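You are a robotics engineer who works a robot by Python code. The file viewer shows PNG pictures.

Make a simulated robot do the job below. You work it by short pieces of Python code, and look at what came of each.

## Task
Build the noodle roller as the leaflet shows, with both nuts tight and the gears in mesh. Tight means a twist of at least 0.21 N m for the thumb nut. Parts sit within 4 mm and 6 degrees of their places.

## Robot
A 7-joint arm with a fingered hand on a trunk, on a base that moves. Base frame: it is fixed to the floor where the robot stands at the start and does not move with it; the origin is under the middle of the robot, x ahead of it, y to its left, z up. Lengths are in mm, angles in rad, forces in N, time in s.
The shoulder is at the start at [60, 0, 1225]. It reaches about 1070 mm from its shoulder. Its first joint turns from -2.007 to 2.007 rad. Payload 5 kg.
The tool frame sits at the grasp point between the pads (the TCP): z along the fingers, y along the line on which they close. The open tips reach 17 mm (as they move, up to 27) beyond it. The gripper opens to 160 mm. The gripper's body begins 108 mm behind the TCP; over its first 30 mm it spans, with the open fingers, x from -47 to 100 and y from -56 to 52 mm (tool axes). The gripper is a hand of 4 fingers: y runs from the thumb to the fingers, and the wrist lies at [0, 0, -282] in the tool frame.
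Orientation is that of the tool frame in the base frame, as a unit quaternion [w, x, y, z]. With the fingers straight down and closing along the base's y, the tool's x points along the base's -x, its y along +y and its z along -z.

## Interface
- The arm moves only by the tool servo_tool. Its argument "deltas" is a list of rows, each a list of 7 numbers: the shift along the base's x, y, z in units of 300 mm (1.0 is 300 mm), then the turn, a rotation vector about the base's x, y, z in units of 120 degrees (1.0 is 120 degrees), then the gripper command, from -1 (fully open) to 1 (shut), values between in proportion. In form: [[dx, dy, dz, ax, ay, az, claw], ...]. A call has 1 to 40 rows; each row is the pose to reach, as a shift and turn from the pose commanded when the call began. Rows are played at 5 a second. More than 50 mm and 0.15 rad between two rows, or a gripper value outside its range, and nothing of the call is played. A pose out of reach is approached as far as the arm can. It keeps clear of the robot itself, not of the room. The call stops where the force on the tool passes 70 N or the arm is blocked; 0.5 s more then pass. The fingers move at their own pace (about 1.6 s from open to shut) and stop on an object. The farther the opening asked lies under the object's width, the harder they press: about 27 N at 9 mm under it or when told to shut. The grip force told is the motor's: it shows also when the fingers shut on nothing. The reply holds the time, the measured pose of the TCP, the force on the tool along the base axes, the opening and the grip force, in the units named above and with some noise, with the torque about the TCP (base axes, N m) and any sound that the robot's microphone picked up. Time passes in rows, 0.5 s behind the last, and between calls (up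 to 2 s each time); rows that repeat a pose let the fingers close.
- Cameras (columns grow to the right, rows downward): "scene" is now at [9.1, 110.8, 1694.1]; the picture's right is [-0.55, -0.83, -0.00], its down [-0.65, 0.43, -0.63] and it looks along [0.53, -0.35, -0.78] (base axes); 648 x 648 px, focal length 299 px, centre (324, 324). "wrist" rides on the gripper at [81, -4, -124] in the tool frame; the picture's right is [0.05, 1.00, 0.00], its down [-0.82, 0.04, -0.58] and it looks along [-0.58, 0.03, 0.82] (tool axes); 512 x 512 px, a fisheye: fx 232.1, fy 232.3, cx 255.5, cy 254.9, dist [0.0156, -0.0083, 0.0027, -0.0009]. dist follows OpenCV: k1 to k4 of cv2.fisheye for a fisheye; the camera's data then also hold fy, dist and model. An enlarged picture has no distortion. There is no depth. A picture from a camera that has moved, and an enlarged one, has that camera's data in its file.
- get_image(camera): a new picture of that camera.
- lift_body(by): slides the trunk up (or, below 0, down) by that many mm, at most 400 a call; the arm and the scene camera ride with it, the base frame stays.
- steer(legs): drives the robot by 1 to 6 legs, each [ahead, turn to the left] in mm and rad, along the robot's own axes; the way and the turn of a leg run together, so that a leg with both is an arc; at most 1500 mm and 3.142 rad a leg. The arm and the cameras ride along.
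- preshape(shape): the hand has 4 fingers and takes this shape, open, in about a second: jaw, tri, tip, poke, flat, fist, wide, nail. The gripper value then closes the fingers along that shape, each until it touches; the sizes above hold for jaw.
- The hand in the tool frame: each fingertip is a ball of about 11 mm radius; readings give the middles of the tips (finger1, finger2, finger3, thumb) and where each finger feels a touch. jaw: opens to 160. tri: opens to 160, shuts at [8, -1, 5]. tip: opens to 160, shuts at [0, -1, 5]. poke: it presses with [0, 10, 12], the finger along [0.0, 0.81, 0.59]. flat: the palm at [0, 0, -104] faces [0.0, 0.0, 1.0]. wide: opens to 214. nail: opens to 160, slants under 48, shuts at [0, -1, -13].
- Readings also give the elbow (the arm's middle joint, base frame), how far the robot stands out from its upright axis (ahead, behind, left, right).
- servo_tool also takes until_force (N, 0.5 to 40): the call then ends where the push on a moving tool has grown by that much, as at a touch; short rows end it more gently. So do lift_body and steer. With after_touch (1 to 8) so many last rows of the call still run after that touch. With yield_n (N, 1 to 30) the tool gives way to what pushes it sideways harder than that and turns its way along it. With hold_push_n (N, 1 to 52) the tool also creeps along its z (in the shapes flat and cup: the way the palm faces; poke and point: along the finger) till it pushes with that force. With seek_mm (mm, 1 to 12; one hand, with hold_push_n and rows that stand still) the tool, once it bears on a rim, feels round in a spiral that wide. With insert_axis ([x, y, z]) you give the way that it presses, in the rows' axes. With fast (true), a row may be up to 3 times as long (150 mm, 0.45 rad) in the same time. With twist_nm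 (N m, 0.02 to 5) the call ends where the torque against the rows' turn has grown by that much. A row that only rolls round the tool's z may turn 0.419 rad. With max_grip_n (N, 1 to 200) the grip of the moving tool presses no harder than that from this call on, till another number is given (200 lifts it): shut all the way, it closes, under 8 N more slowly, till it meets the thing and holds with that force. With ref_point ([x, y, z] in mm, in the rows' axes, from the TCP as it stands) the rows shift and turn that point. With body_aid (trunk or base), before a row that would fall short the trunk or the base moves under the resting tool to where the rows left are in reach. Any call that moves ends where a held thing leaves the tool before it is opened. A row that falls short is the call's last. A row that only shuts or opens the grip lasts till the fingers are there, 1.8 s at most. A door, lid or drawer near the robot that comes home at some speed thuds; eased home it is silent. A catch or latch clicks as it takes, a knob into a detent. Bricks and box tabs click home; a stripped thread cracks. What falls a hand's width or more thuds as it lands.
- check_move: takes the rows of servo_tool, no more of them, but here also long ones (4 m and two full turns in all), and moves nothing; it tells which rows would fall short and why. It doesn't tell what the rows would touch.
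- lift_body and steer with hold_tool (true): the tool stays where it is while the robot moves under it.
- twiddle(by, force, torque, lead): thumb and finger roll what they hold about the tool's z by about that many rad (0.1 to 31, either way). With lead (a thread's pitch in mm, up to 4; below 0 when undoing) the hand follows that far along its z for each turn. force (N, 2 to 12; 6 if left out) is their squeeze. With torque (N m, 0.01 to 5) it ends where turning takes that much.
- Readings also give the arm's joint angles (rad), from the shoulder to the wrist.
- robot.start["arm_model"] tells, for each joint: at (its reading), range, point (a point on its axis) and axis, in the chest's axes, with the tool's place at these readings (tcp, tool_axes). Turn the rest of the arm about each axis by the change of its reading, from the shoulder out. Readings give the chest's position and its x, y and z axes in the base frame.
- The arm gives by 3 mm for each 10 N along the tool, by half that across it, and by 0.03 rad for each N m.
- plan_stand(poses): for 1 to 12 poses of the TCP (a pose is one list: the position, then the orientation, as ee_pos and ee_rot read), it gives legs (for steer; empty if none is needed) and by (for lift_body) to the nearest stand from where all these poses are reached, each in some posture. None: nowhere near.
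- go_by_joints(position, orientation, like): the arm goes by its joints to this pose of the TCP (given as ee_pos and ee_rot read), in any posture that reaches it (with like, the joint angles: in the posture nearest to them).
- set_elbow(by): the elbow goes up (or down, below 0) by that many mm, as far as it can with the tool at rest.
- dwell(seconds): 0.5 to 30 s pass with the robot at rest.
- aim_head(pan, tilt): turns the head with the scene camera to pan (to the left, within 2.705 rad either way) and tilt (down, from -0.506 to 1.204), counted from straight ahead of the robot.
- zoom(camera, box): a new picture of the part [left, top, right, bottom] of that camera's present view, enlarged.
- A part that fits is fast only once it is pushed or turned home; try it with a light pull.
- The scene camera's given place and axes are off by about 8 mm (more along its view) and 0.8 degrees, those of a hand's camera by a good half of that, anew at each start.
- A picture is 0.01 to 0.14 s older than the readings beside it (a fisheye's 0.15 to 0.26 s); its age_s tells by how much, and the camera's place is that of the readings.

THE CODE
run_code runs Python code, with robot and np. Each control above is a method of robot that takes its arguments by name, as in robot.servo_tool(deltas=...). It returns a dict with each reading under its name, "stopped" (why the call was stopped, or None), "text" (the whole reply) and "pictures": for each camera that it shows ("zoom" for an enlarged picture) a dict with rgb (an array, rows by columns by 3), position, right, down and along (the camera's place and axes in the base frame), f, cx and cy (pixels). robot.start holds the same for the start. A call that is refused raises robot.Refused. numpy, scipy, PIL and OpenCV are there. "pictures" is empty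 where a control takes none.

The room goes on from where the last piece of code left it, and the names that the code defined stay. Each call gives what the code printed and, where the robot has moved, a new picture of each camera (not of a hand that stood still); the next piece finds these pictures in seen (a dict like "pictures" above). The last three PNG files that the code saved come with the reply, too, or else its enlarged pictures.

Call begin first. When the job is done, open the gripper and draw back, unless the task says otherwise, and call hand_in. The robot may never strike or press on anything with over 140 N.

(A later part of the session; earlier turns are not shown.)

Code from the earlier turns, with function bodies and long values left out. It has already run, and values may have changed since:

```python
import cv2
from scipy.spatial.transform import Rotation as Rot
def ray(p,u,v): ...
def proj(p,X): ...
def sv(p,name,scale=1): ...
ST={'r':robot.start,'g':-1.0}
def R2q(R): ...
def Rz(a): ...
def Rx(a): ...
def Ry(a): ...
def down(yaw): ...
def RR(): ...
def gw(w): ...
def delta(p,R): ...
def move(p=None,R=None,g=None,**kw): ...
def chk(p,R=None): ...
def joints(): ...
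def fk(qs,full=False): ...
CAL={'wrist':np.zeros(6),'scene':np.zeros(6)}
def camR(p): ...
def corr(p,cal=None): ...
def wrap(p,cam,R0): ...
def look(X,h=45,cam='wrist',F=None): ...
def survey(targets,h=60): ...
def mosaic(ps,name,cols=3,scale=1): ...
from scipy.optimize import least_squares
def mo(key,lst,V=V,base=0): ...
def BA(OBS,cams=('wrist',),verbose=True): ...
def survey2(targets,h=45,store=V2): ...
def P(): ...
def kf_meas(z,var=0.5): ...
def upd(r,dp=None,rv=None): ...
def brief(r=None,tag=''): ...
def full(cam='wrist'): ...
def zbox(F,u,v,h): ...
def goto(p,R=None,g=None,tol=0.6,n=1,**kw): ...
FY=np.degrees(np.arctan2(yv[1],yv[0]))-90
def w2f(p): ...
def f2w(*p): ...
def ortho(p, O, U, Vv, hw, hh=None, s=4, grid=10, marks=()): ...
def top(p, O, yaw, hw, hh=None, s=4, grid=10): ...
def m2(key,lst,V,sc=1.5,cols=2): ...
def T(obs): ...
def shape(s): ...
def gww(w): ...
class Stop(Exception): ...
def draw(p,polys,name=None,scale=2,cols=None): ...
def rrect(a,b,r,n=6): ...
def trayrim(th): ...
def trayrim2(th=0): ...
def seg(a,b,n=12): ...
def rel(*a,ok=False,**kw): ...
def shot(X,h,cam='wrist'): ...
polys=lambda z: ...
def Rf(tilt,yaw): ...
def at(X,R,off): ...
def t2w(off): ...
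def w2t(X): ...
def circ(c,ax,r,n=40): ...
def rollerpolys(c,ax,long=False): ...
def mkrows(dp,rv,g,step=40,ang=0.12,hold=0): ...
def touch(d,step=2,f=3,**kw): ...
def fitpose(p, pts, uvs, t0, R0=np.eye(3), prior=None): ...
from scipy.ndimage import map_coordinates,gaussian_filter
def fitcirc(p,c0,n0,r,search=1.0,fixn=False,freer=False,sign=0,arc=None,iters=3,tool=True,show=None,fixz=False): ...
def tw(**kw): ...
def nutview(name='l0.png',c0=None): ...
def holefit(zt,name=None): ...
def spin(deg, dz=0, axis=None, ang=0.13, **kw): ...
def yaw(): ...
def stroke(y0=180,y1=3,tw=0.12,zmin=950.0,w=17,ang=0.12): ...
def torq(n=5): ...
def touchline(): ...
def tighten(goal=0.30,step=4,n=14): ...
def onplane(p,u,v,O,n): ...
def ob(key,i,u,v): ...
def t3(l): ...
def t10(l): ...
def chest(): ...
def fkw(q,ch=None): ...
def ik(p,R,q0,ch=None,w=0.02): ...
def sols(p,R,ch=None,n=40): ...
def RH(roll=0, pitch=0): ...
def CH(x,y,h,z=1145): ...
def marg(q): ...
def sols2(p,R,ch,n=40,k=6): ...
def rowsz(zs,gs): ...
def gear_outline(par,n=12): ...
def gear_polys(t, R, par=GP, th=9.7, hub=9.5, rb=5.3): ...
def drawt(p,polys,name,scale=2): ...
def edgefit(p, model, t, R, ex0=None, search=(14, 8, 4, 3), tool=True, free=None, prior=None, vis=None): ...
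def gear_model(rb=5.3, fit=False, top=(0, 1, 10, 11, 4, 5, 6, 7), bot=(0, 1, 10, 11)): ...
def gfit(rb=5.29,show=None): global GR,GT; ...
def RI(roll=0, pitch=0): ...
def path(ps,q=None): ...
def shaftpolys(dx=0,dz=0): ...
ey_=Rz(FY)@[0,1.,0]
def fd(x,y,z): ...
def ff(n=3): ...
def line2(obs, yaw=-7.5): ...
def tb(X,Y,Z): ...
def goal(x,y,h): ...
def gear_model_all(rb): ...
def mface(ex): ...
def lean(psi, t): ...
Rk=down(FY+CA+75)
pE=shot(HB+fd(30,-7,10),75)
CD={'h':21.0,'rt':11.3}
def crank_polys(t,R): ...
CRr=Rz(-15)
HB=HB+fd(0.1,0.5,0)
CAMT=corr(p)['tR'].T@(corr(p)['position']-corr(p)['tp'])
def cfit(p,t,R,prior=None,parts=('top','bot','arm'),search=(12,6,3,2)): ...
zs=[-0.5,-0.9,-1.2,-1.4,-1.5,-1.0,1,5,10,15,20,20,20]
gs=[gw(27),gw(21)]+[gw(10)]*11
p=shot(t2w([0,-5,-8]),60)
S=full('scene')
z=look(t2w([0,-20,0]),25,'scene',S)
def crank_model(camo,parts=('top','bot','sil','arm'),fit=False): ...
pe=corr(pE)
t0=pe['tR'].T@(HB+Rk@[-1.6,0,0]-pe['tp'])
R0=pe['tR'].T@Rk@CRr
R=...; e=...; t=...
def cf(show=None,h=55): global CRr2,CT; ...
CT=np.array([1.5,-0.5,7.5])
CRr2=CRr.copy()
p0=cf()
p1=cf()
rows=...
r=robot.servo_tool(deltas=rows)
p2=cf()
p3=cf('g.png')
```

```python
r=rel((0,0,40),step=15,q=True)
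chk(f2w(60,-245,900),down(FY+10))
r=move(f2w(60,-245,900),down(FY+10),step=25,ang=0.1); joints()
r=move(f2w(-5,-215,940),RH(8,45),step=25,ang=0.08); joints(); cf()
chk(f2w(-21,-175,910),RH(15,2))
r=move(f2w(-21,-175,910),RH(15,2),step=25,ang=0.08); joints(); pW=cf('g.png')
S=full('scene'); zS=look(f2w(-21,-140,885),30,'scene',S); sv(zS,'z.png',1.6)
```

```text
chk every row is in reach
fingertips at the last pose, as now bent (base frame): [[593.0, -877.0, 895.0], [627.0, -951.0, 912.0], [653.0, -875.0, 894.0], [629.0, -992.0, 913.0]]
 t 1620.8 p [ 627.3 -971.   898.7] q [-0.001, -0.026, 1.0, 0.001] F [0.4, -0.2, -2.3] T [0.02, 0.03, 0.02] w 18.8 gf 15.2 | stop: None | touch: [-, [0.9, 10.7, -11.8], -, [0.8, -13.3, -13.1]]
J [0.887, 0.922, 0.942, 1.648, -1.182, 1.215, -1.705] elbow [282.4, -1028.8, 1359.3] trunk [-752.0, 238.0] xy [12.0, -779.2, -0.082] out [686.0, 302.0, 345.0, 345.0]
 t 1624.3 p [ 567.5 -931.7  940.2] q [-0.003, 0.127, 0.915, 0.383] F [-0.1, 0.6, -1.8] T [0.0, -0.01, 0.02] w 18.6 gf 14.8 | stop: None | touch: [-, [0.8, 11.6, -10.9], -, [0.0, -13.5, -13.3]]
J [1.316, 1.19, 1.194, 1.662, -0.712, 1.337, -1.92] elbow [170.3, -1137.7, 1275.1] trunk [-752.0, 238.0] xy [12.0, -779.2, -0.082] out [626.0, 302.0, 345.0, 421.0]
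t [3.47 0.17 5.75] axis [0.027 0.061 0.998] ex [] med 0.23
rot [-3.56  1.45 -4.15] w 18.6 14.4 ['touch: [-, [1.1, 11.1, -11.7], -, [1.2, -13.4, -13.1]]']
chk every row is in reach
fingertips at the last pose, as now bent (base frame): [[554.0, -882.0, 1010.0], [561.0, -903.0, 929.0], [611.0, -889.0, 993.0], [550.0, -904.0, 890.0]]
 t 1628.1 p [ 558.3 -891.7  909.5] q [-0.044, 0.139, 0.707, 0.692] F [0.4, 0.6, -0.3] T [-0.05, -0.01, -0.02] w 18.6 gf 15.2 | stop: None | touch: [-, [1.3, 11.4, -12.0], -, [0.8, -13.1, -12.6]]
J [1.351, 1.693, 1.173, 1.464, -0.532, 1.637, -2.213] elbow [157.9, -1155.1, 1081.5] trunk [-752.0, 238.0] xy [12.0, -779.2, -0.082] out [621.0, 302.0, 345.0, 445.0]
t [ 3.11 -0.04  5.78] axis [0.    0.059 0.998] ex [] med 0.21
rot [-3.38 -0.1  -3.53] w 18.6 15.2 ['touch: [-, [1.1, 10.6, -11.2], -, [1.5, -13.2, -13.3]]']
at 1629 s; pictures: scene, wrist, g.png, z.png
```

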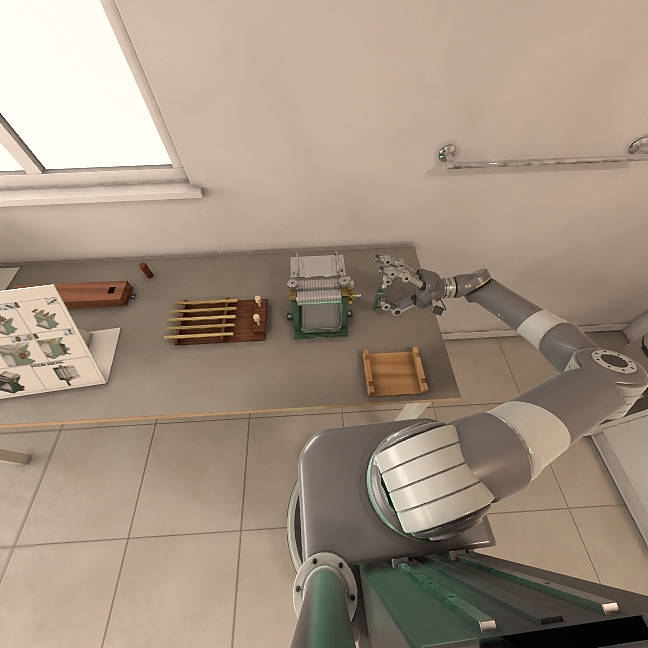

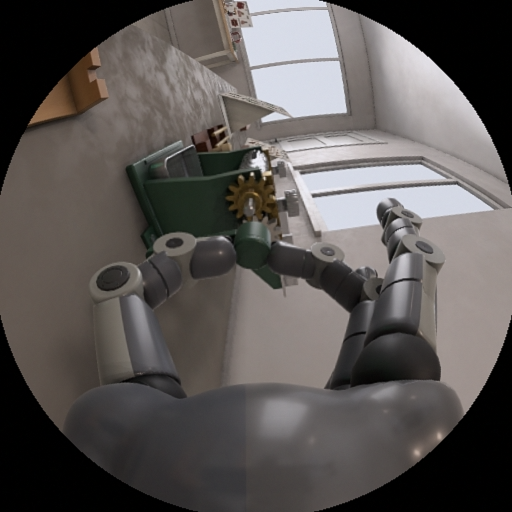

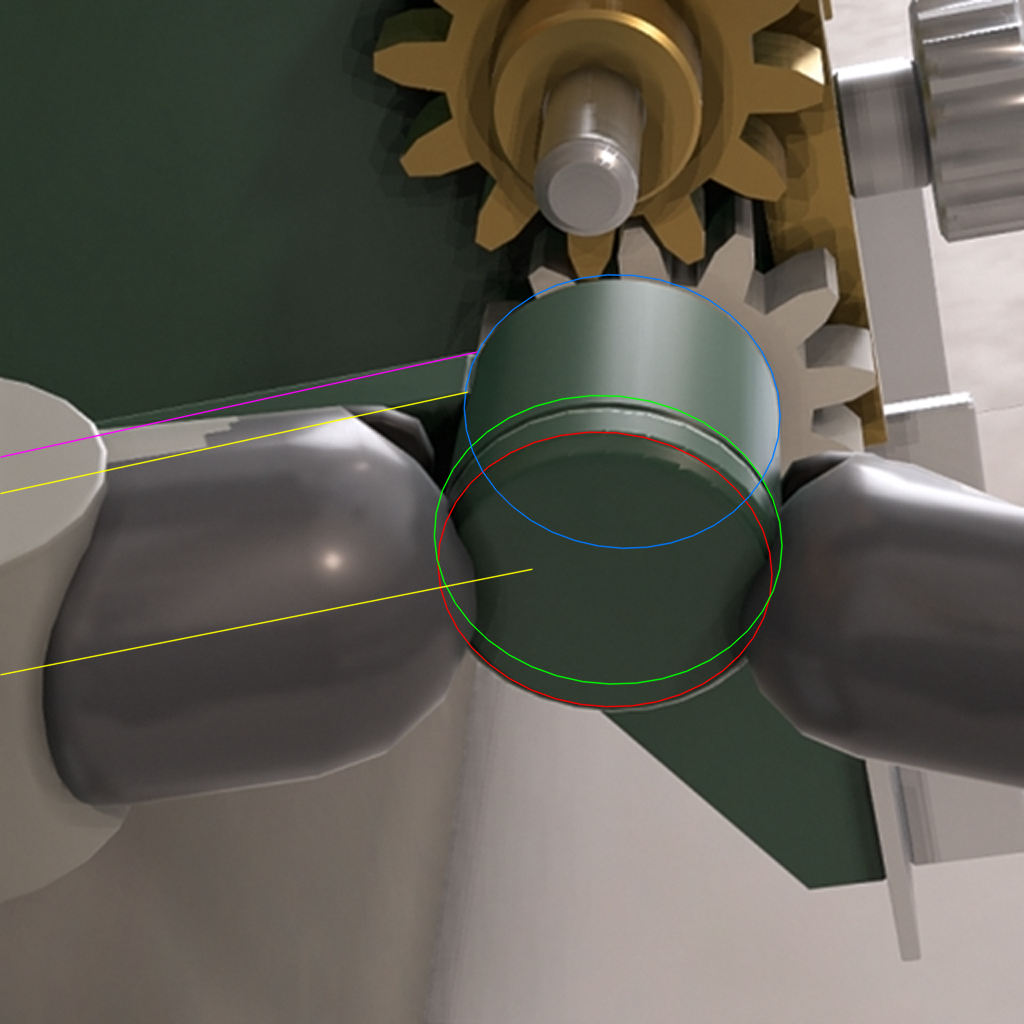

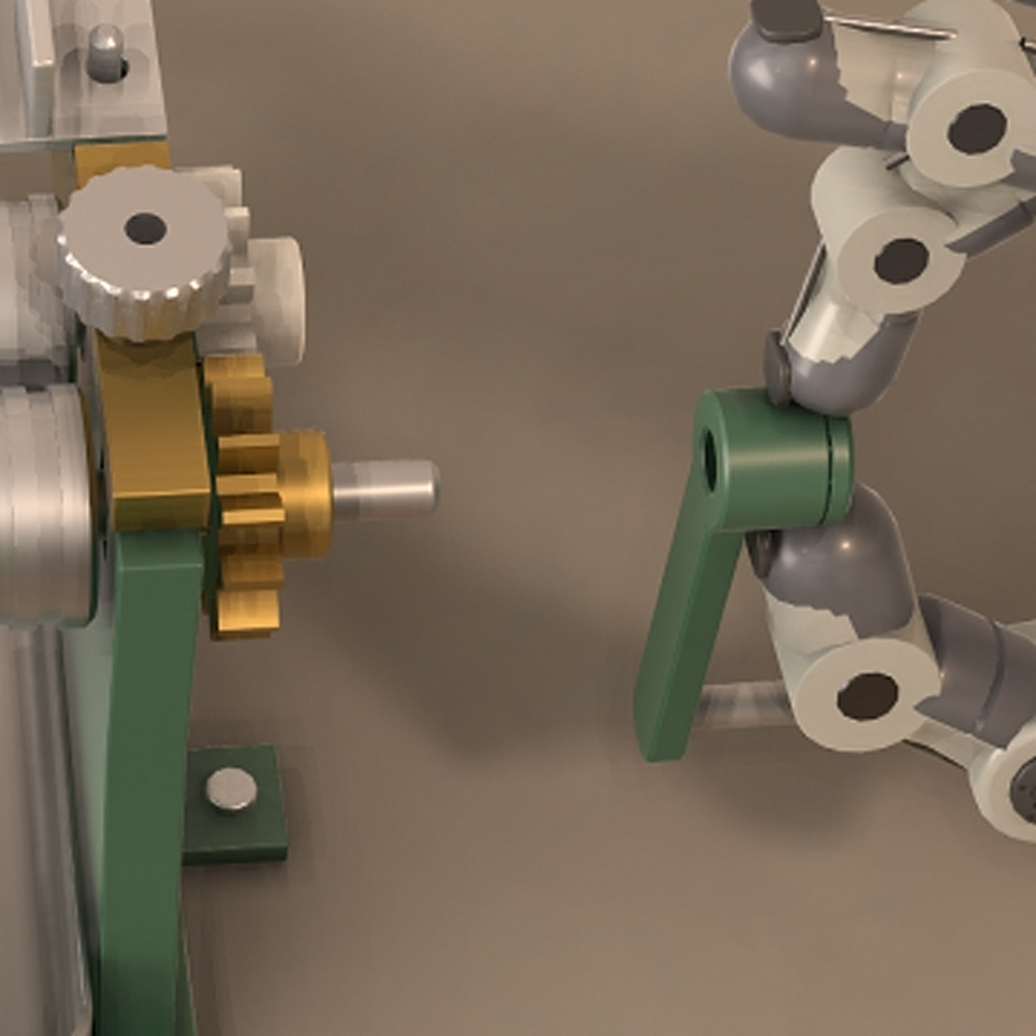

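```python
def arc(r,z,a0,a1,st=5,c=(0,0)):
    a=np.radians(np.arange(a0,a1+0.01,st)); return np.c_[c[0]+r*np.cos(a),c[1]+r*np.sin(a),np.full(len(a),z)],np.c_[-np.sin(a),np.cos(a),0*a]
def seg(A,B,n):
    A=np.array(A,float);B=np.array(B,float); return A+(B-A)*np.linspace(0,1,n)[:,None],np.tile((B-A)/np.linalg.norm(B-A),(n,1))
def sil(co,r,z0,z1,side,n=8,c=(0,0)):
    d=co[:2]-c; a=np.arctan2(d[1],d[0])+side*np.arccos(r/np.hypot(*d)); q=np.array(c)+r*np.array([np.cos(a),np.sin(a)]); return seg([*q,z0],[*q,z1],n)
def cat(L): return np.vstack([a for a,b in L]),np.vstack([b for a,b in L])
def multifit(views,t,R,ex0=(),prior=None,search=(10,6,3,2),show=None):
    # views: (picture, feature function(camera in own frame, ex)); pose in the base frame
    x=np.r_[t,0,0,0,ex0].astype(float); x0=x.copy(); VV=[]
    for p,fn in views:
        p=corr(p); VV.append((p,fn,[gaussian_filter(p['rgb'][...,i].astype(float),0.9) for i in range(3)]))
    def pr(x,p,fn,d=0):
        Rr=Rot.from_rotvec(x[3:6]).as_matrix()@R; X,Tn=fn(Rr.T@(p['position']-x[:3]),x[6:]); return proj(p,(Rr@(X+d*Tn).T).T+x[:3])
    for s in search:
        M=[]
        for p,fn,G in VV:
            uv=pr(x,p,fn); tg=pr(x,p,fn,0.1)-uv; tg/=np.linalg.norm(tg,axis=1)[:,None]; nn=np.c_[-tg[:,1],tg[:,0]]
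            ss=np.linspace(-s,s,int(8*s+1)); Q=uv[:,None]+ss[None,:,None]*nn[:,None]
            gr=np.sqrt(sum(np.gradient(map_coordinates(g,[Q[...,1],Q[...,0]],order=1,mode='nearest'),axis=1)**2 for g in G))
            k=np.argmax(gr*(1-0.4*(ss/s)**2),1); M.append((Q[np.arange(len(k)),k],nn,np.clip(gr.max(1)/1.0,0,1)))
        def res(x):
            r=[((pr(x,p,fn)-E)*nn).sum(1)*w for (p,fn,G),(E,nn,w) in zip(VV,M)]
            if prior is not None: r.append((x-x0)/np.array(prior))
            return np.concatenate(r)
        so=least_squares(res,x,loss='cauchy',f_scale=max(0.5,s/5)); x=so.x
    Rr=Rot.from_rotvec(x[3:6]).as_matrix()@R
    print('frame pos',w2f(x[:3]).round(2),'axis',(Rz(-FY)@Rr[:,2]).round(3),'y-axis',(Rz(-FY)@Rr[:,1]).round(3),'ex',x[6:].round(2),'med',np.median(np.abs(so.fun)).round(2))
    if show:
        ims=[]
        for p,fn,G in VV:
            sc=780/p['rgb'].shape[0]; im=cv2.resize(p['rgb'],None,fx=sc,fy=sc,interpolation=cv2.INTER_CUBIC).copy()
            for u in (pr(x,p,fn)+0.5)*sc-0.5: cv2.circle(im,(int(round(u[0])),int(round(u[1]))),1,(255,0,0),-1)
            ims.append(im)
        mosaic(ims,show,2)
    return x[:3],Rr,x[6:]
def aim(p,X,u,v):
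    # turn a picture's camera so that X falls on the pixel (u,v)
    p=corr(p); o,d=ray(p,u,v); w=np.array(X)-o; w/=np.linalg.norm(w); Wm=Rot.from_rotvec(np.cross(d/np.linalg.norm(d),w)).as_matrix()
    q=dict(p); q['raw']=dict(p['raw'])
    for k in ['right','down','along']: q['raw'][k]=Wm@p['raw'][k]; q[k]=Wm@p[k]
    return q
print(CAL)
TIP=onplane(pW,584/2,196/2,f2w(0,-123.3,0),ey_); print('tip',w2f(TIP))
zS2=aim(zS,TIP,438/1.6,486/1.6)
def f_shaft(co,ex): return cat([sil(co,5,2.5,17,1),sil(co,5,2.5,17,-1),sil(co,11,21,28,1),sil(co,11,21,28,-1),arc(3.5,0,*(np.degrees(np.arctan2(co[1],co[0]))+np.array([-50,50])),10)])
def f_cr_w(co,ex):
    ph=np.degrees(np.arctan2(co[1],co[0]))
    return cat([arc(12,-20.3,ph+135,ph+225),arc(12,-0.7,ph-48,ph+70),arc(11.1,-21,ph-50,ph+50),arc(12,-16.5,ph-55,ph+55),seg([8,-12,-ex[0]],[8,-30,-ex[0]],10)])
def f_cr_s(co,ex):
    ph=np.degrees(np.arctan2(co[1],co[0]))
    return cat([sil(co,12,-2,-9,1),sil(co,12,-9,-19,-1),arc(5.3,0,0,350,20),arc(12,-20.3,ph-50,ph+50),arc(12,-17,ph-60,ph+60),seg([-7.6,-16,-ex[0]+0.2],[-7.6,-70,-ex[0]+0.2],16),seg([8,-26,-ex[1]],[8,-74,-ex[1]],16),sil(co,4,-13,-26,1,6,(0,-75)),sil(co,4,-13,-26,-1,6,(0,-75))])
pw=corr(pW); Rw=pw['tR']@Rot.from_rotvec(np.radians([-2,6,0])).as_matrix()@CRr; tw=pw['tp']+pw['tR']@[3,-0.2,6.8]
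multifit([(zS2,f_shaft)],TIP,RH(),prior=[.01,.01,.01,1e-4,1e-4,1e-4],show='h.png')
draw(zS2,crank_polys(tw,Rw),'g.png',1.6);
```

```text
{'wrist': array([-0.965,  1.43 , -5.491,  0.   ,  0.013,  0.002]), 'scene': array([0., 0., 0., 0., 0., 0.])}
tip [ -19.988 -123.3    903.237]
frame pos [ -19.99 -123.3   903.24] axis [-0.  1. -0.] y-axis [-0.  0.  1.] ex [] med 0.5
at 1629 s; pictures: h.png, g.png
```

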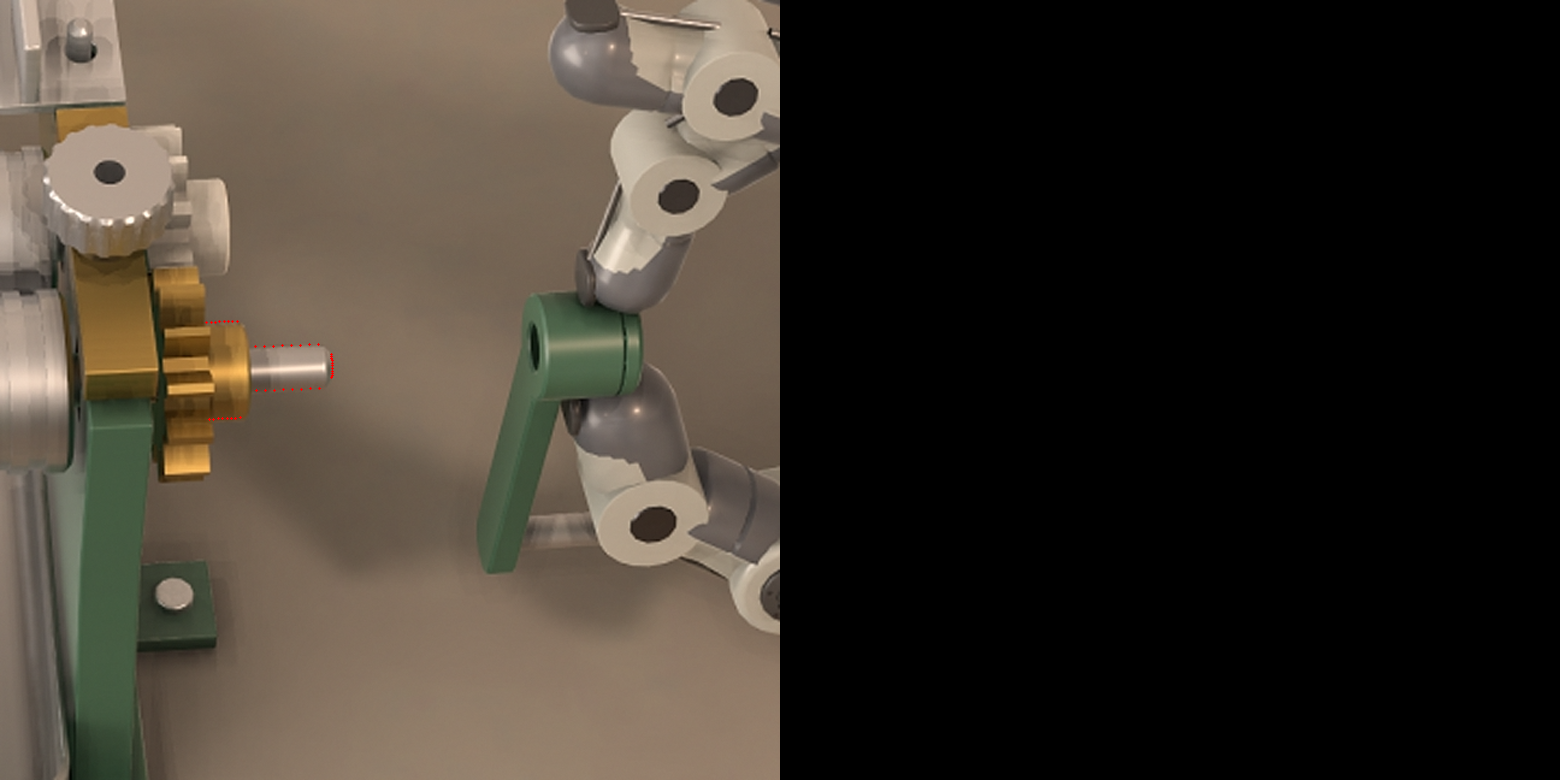

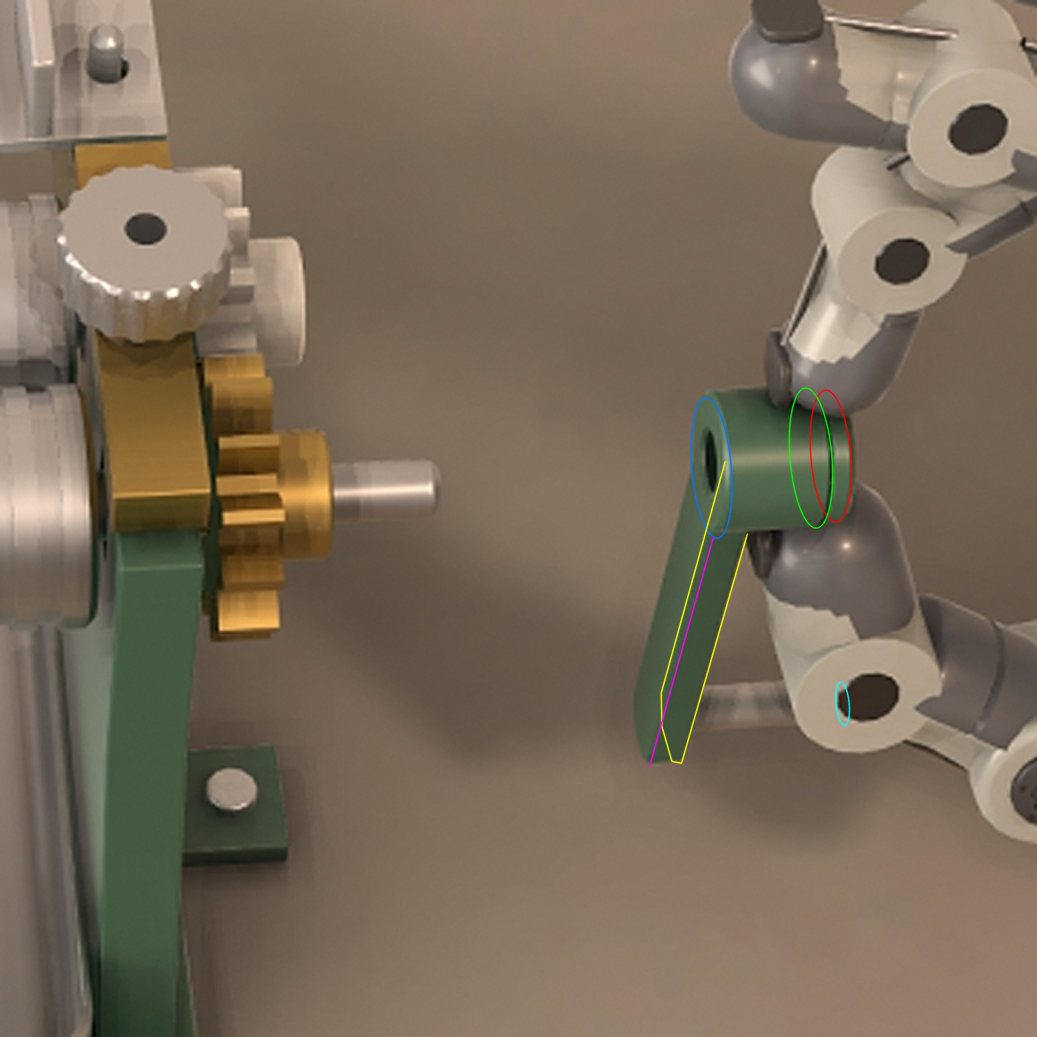

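```python
tw0=tw+fd(0.5,0,0.8); Rw0=pw['tR']@Rot.from_rotvec(np.radians([-2,4,0])).as_matrix()@CRr
ct,cR,ce=multifit([(pW,f_cr_w),(zS2,f_cr_s)],tw0,Rw0,ex0=[0.8,6.5],prior=[9,9,9,.3,.3,.3,3,3],search=(8,5,3,2),show='h.png')
CT=pw['tR'].T@(ct-pw['tp']); CRr2=pw['tR'].T@cR; print(CT.round(2),np.degrees(Rot.from_matrix(CRr2@CRr.T).as_rotvec()).round(2))
```

```text
frame pos [ -22.67 -169.35  908.97] axis [-0.054  0.998  0.008] y-axis [-0.034 -0.01   0.999] ex [0.07 5.93] med 0.48
[ 2.97 -0.1   6.64] [-1.86  3.67 -1.76]
at 1629 s; pictures: h.png
```

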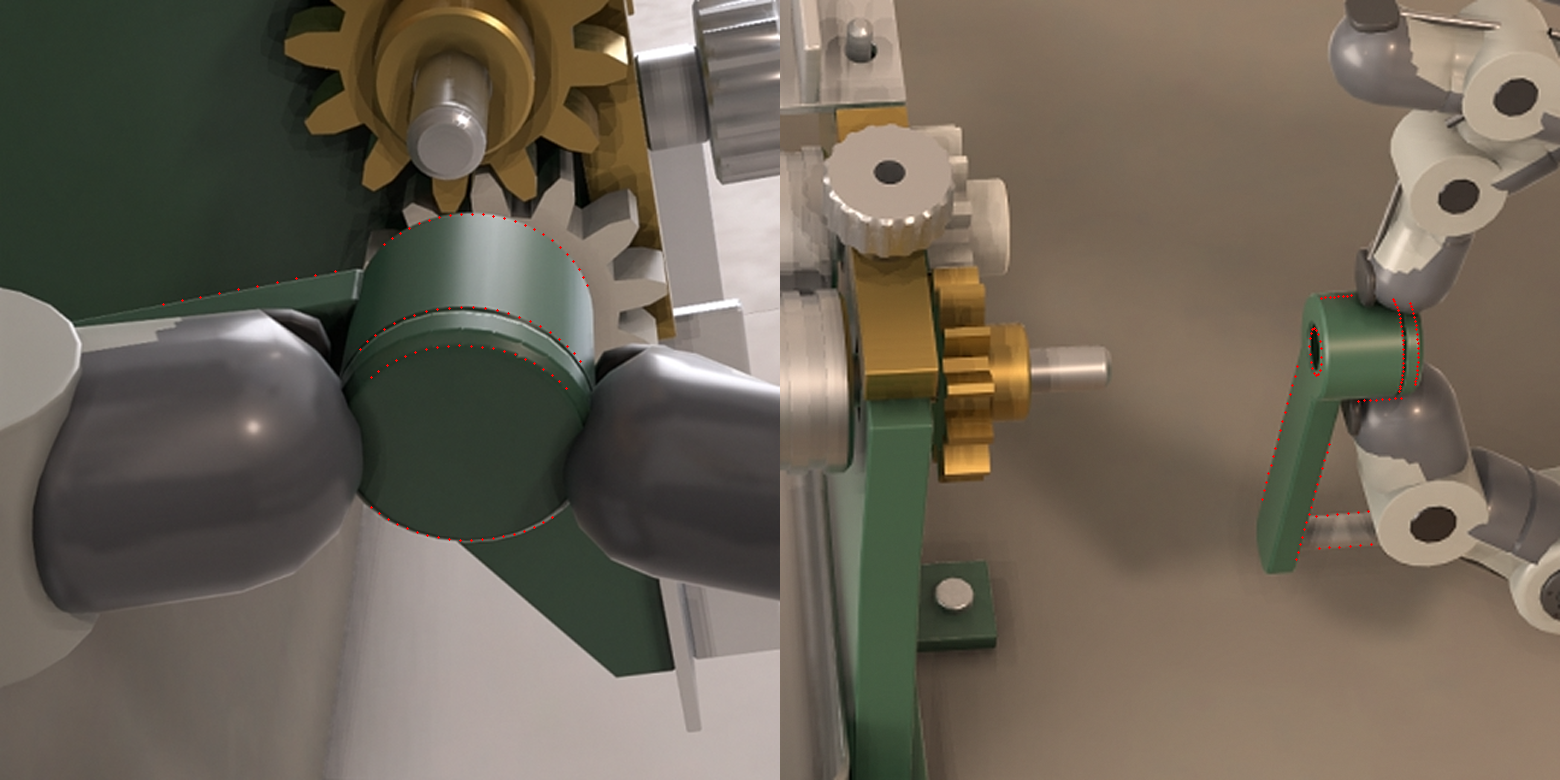

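```python
Rt=RH()@CRr2.T
r=goto(at(TIP+fd(0,-32,0),Rt,CT),Rt,step=8)
def cview(show='h.png',tipuv=None):
    global CT,CRr2,pW,zS,zS2
    pW=shot(t2w([0,-8,8]),58)
    S=full('scene'); zS=look(f2w(-21,-140,885),30,'scene',S)
    zS2=aim(zS,TIP,438/1.6,486/1.6)
    pw=corr(pW)
    ct,cR,ce=multifit([(pW,lambda co,ex:f_cr_w(co,[0.1,5.95])),(zS2,lambda co,ex:f_cr_s(co,[0.1,5.95]))],pw['tp']+pw['tR']@CT,pw['tR']@CRr2,prior=[9,9,9,.3,.3,.3],search=(8,5,3,2),show=show)
    CT=pw['tR'].T@(ct-pw['tp']); CRr2=pw['tR'].T@cR; print('in hand',CT.round(2),np.degrees(Rot.from_matrix(CRr2@CRr.T).as_rotvec()).round(2),'offset to tip',(w2f(TIP)-w2f(ct)).round(2))
    return ct,cR
ct,cR=cview()
draw(pW,[circ(TIP,ey_,3.5),circ(TIP+fd(0,1.5,0),ey_,5)],'g.png',2);
```

```text
t 1630.2 p [ 562.2 -878.2  903.3] q [-0.037, 0.169, 0.704, 0.689] F [0.5, -0.3, -1.0] T [0.05, 0.0, 0.0] w 18.6 gf 15.2 | stop: None | touch: [-, [1.1, 11.0, -11.5], -, [0.6, -13.4, -13.0]]
frame pos [ -20.81 -155.05  903.65] axis [-0.     1.    -0.002] y-axis [0.004 0.002 1.   ] ex [] med 0.4
in hand [ 2.99 -0.14  6.56] [-1.68  3.58 -1.51] offset to tip [ 0.82 31.75 -0.42]
at 1631 s; pictures: scene, wrist, h.png, g.png
```

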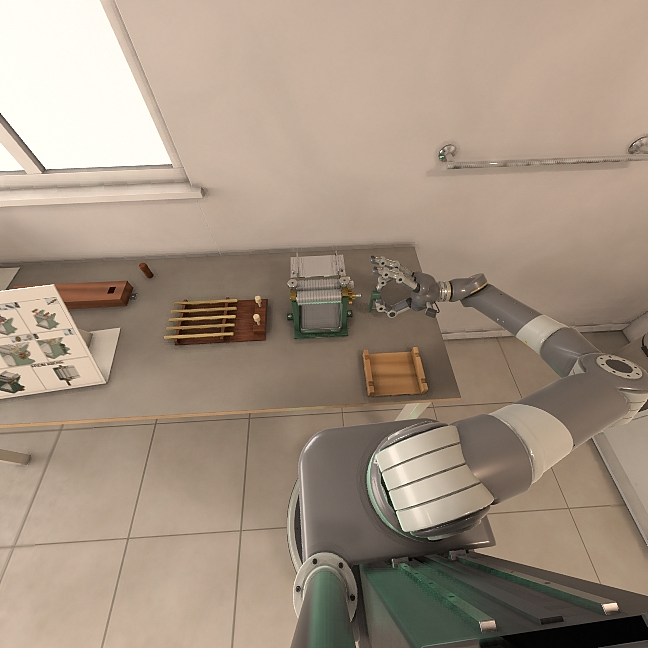

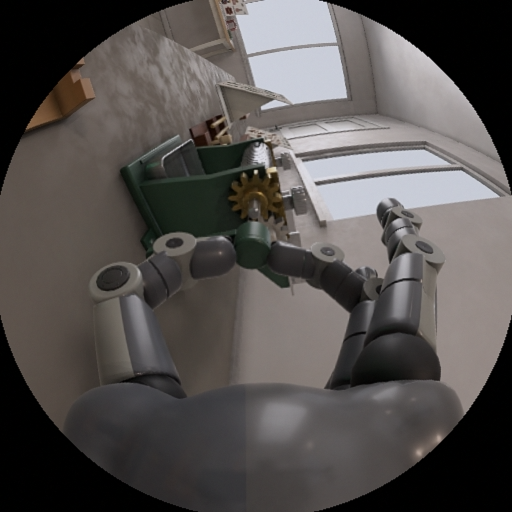

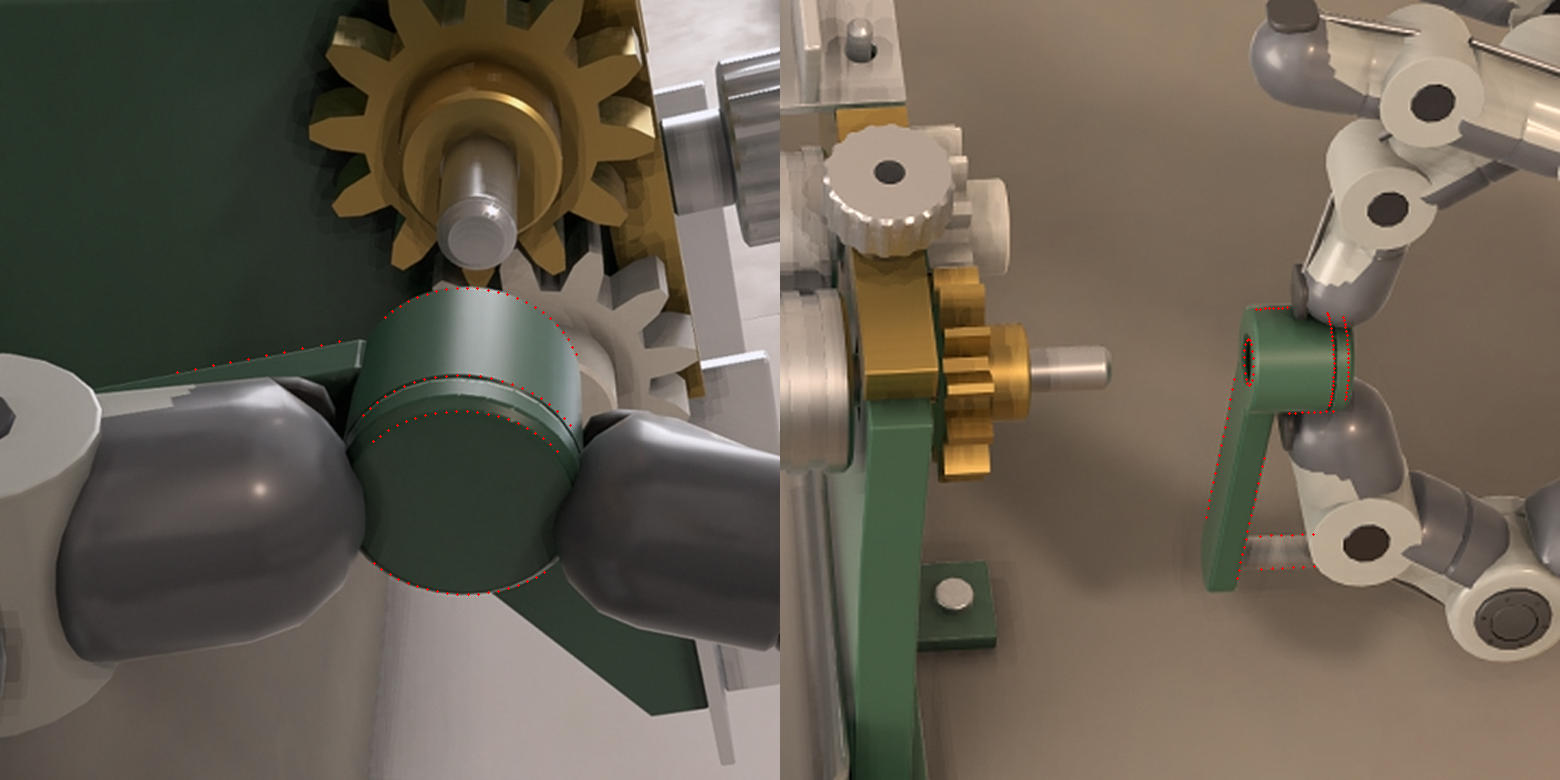

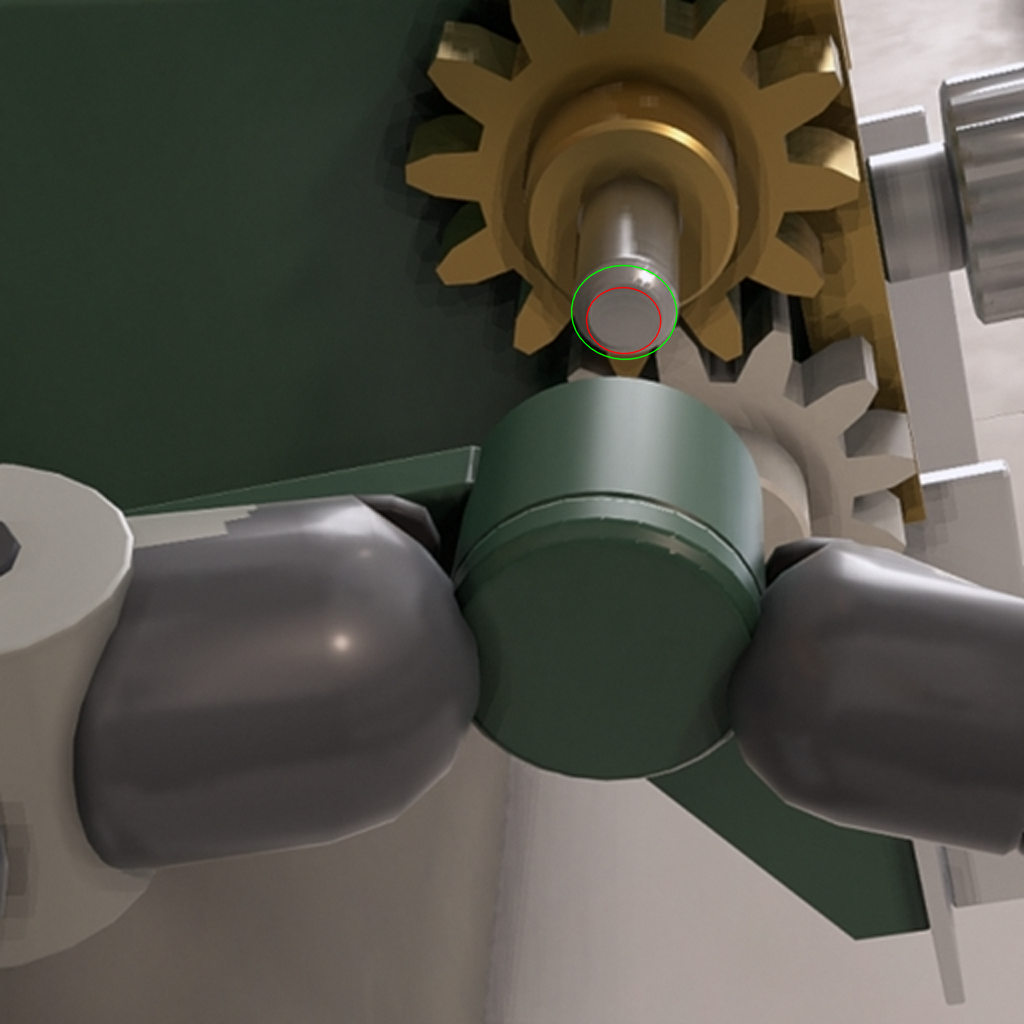

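```python
r=rel(fd(0.65,27,-0.3),step=8,hold=2)
ct,cR=cview()
T0,F0=torq(4); print(T0,F0)
off=w2f(TIP)-w2f(ct)
```

```text
t 1632.4 p [ 565.6 -851.3  903. ] q [-0.037, 0.169, 0.704, 0.689] F [0.2, 0.6, -1.5] T [-0.01, -0.01, -0.03] w 18.6 gf 15.0 | stop: None | mean force: [0.12, -0.51, -1.41] ; touch: [-, [1.5, 10.9, -11.3], -, [1.0, -12.6, -13.6]]
frame pos [ -20.73 -128.01  903.08] axis [0.005 1.    0.007] y-axis [ 0.012 -0.007  1.   ] ex [] med 0.39
in hand [ 3.09 -0.14  6.46] [-2.27  3.44 -0.96] offset to tip [0.75 4.71 0.15]
[0.01 0.   0.  ] [-0.1   0.05 -1.  ]
at 1635 s; pictures: scene, wrist, h.png
```

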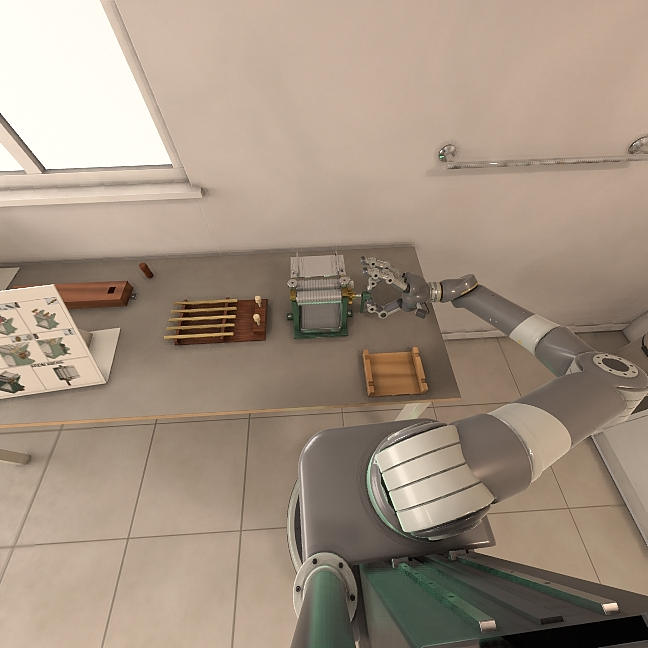

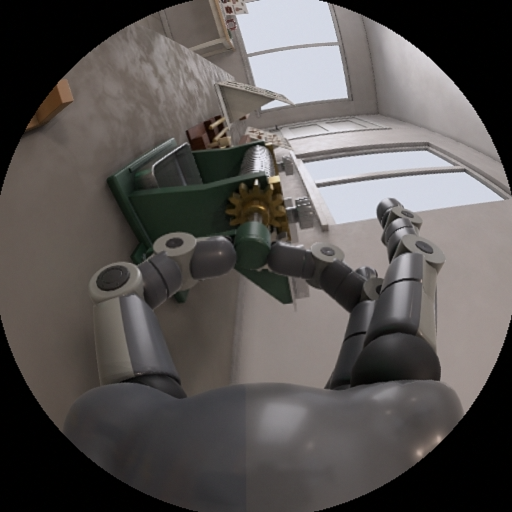

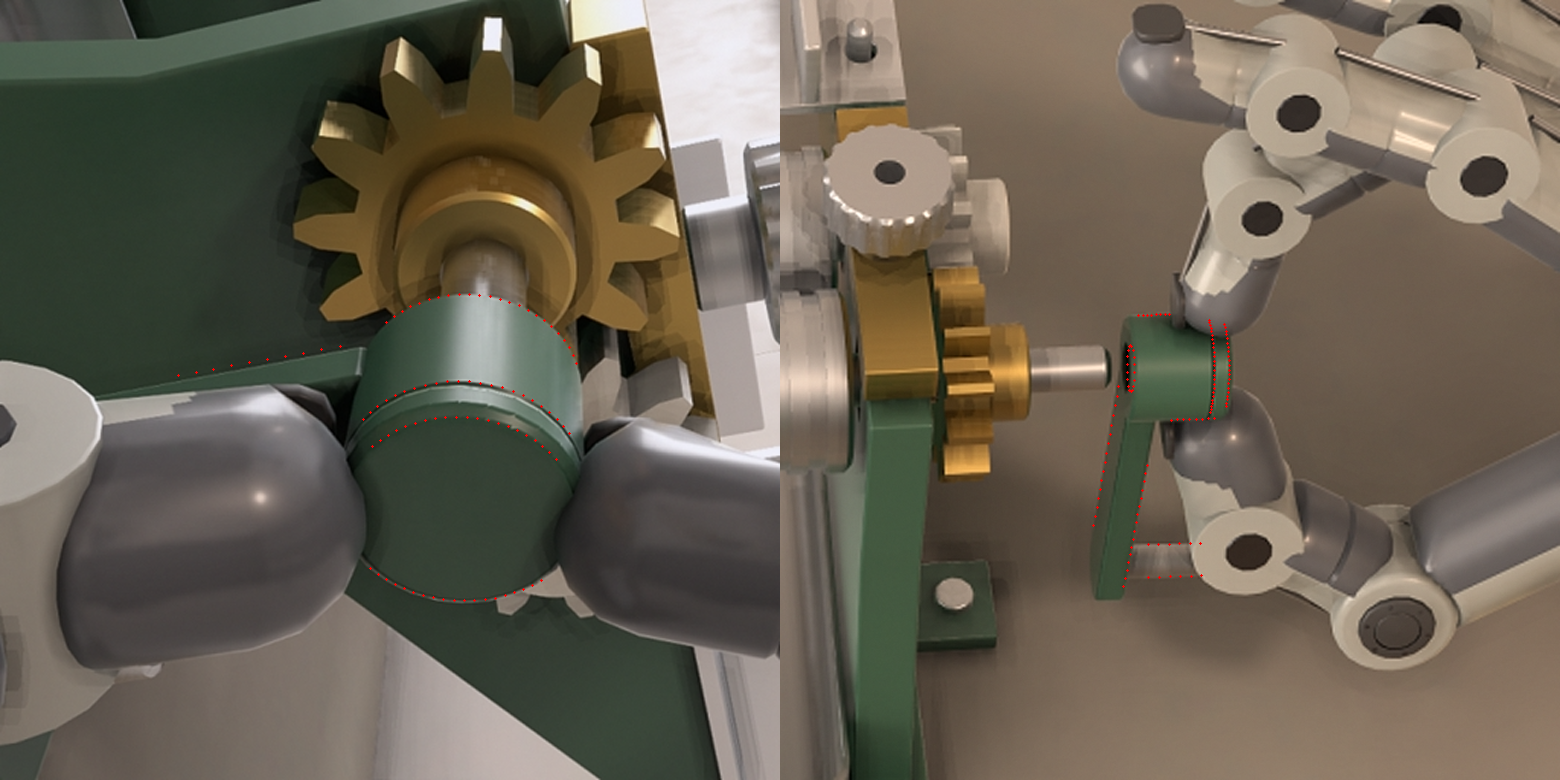

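```python
r=rel(fd(0.3,3,0.2),step=2,hold=1,q=True)
for i in range(4):
    r=touch(fd(0,3.5,0),step=0.8,f=4,q=True); snd='heard' in r['text']; f_,t_=ff(); print(w2f(t2w(CT)).round(1),f_,t_,snd,r['stopped'] is not None)
    if r['stopped'] or f_[1]<-3 or snd: break
    r=rel(fd(0.1*f_[0],0,0.1*f_[2]),q=True)
ct,cR=cview()
```

```text
[ -20.3 -121.1  903.4] [-0.48 -0.45 -0.43] [-0.014  0.002  0.01 ] False False
[ -20.5 -117.8  903.7] [-1.    0.15 -0.63] [ 0.003 -0.023 -0.01 ] False False
[ -20.2 -114.4  903.9] [-1.59 -0.19  0.03] [-0.018  0.035  0.013] False False
[ -20.7 -111.   904.1] [0.67 0.27 1.23] [0.01  0.001 0.017] False False
frame pos [ -21.12 -110.27  904.13] axis [-0.032  0.999  0.007] y-axis [-0.012 -0.008  1.   ] ex [] med 0.47
in hand [ 3.59 -0.16  7.29] [-1.64  5.57 -2.39] offset to tip [  1.13 -13.03  -0.89]
at 1649 s; pictures: scene, wrist, h.png
```

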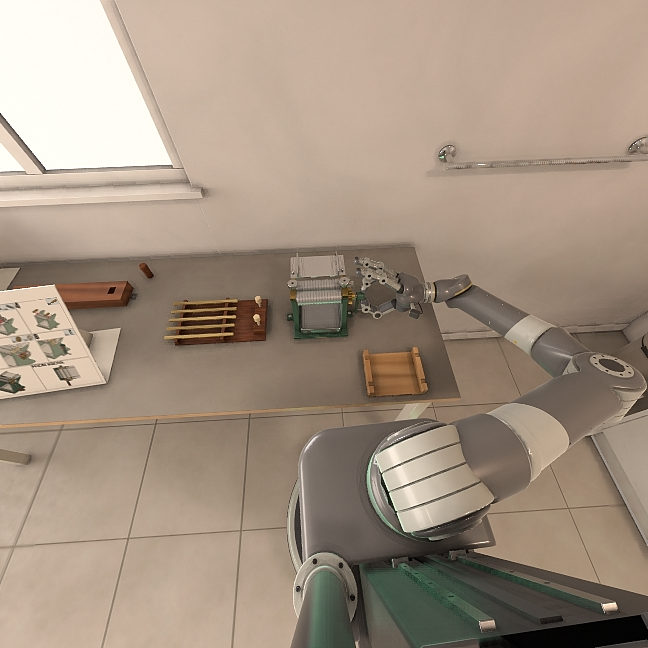

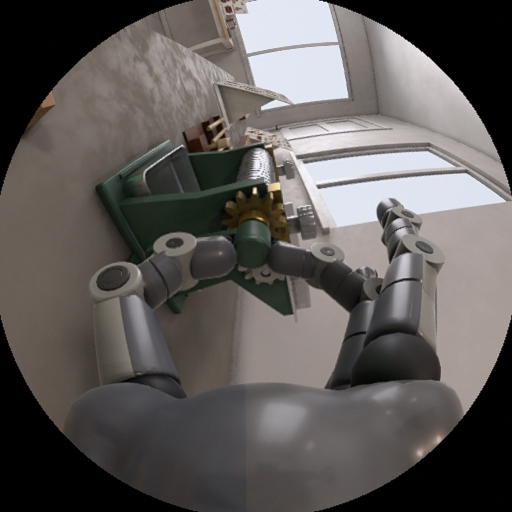

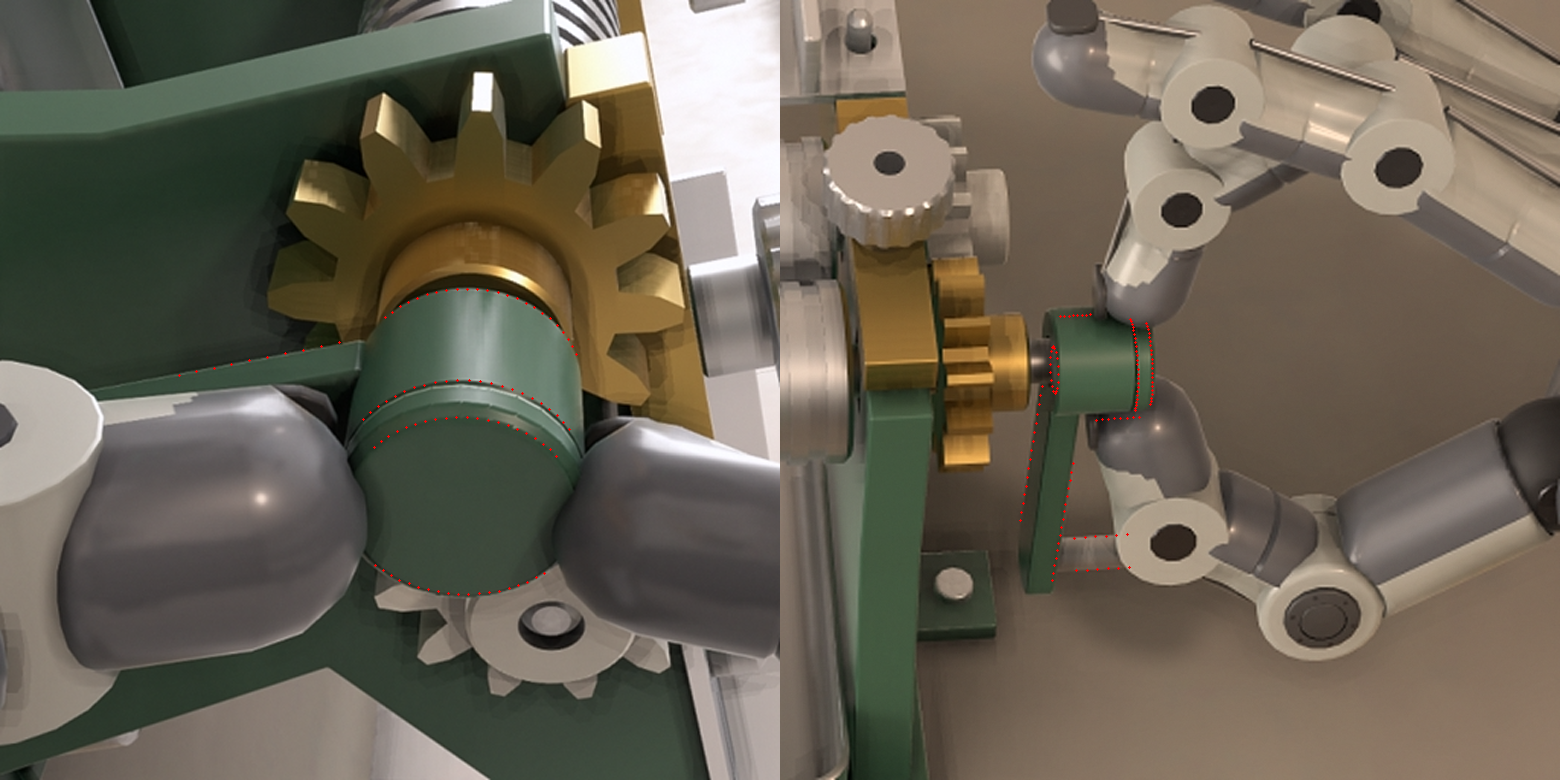

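```python
CT=np.array([3.05,-0.14,6.5]); CRr2=Rot.from_rotvec(np.radians([-1.9,3.55,-1.4])).as_matrix()@CRr
def side(X=(-21,-125,885),h=30):
    S=full('scene'); return look(f2w(*X),h,'scene',S)
for i in range(5):
    r=touch(fd(0,2.5,0),step=0.8,f=8,q=True); snd=[l for l in r['text'].split('\n') if 'heard' in l]; f_,t_=ff(); print(w2f(t2w(CT)).round(1),f_,t_,snd,r['stopped'] is not None)
    if r['stopped'] or f_[1]<-7 or snd: break
    r=rel(fd(0.1*f_[0],0,0.1*f_[2]),q=True)
mosaic([cv2.resize(shot(t2w([0,-8,8]),58)['rgb'],(648,648)),side()],'h.png',2,1.2)
```

```text
[ -20.5 -108.3  904.3] [-0.54 -1.    1.63] [0.004 0.021 0.007] [] False
[ -20.7 -105.7  904.6] [ 0.37 -1.04  1.37] [-0.013 -0.032  0.   ] [] False
[ -20.6 -104.2  904.7] [-0.37 -5.38 -0.7 ] [ 0.051 -0.027 -0.003] ['heard: snap'] False
at 1659 s; pictures: scene, wrist, h.png
```

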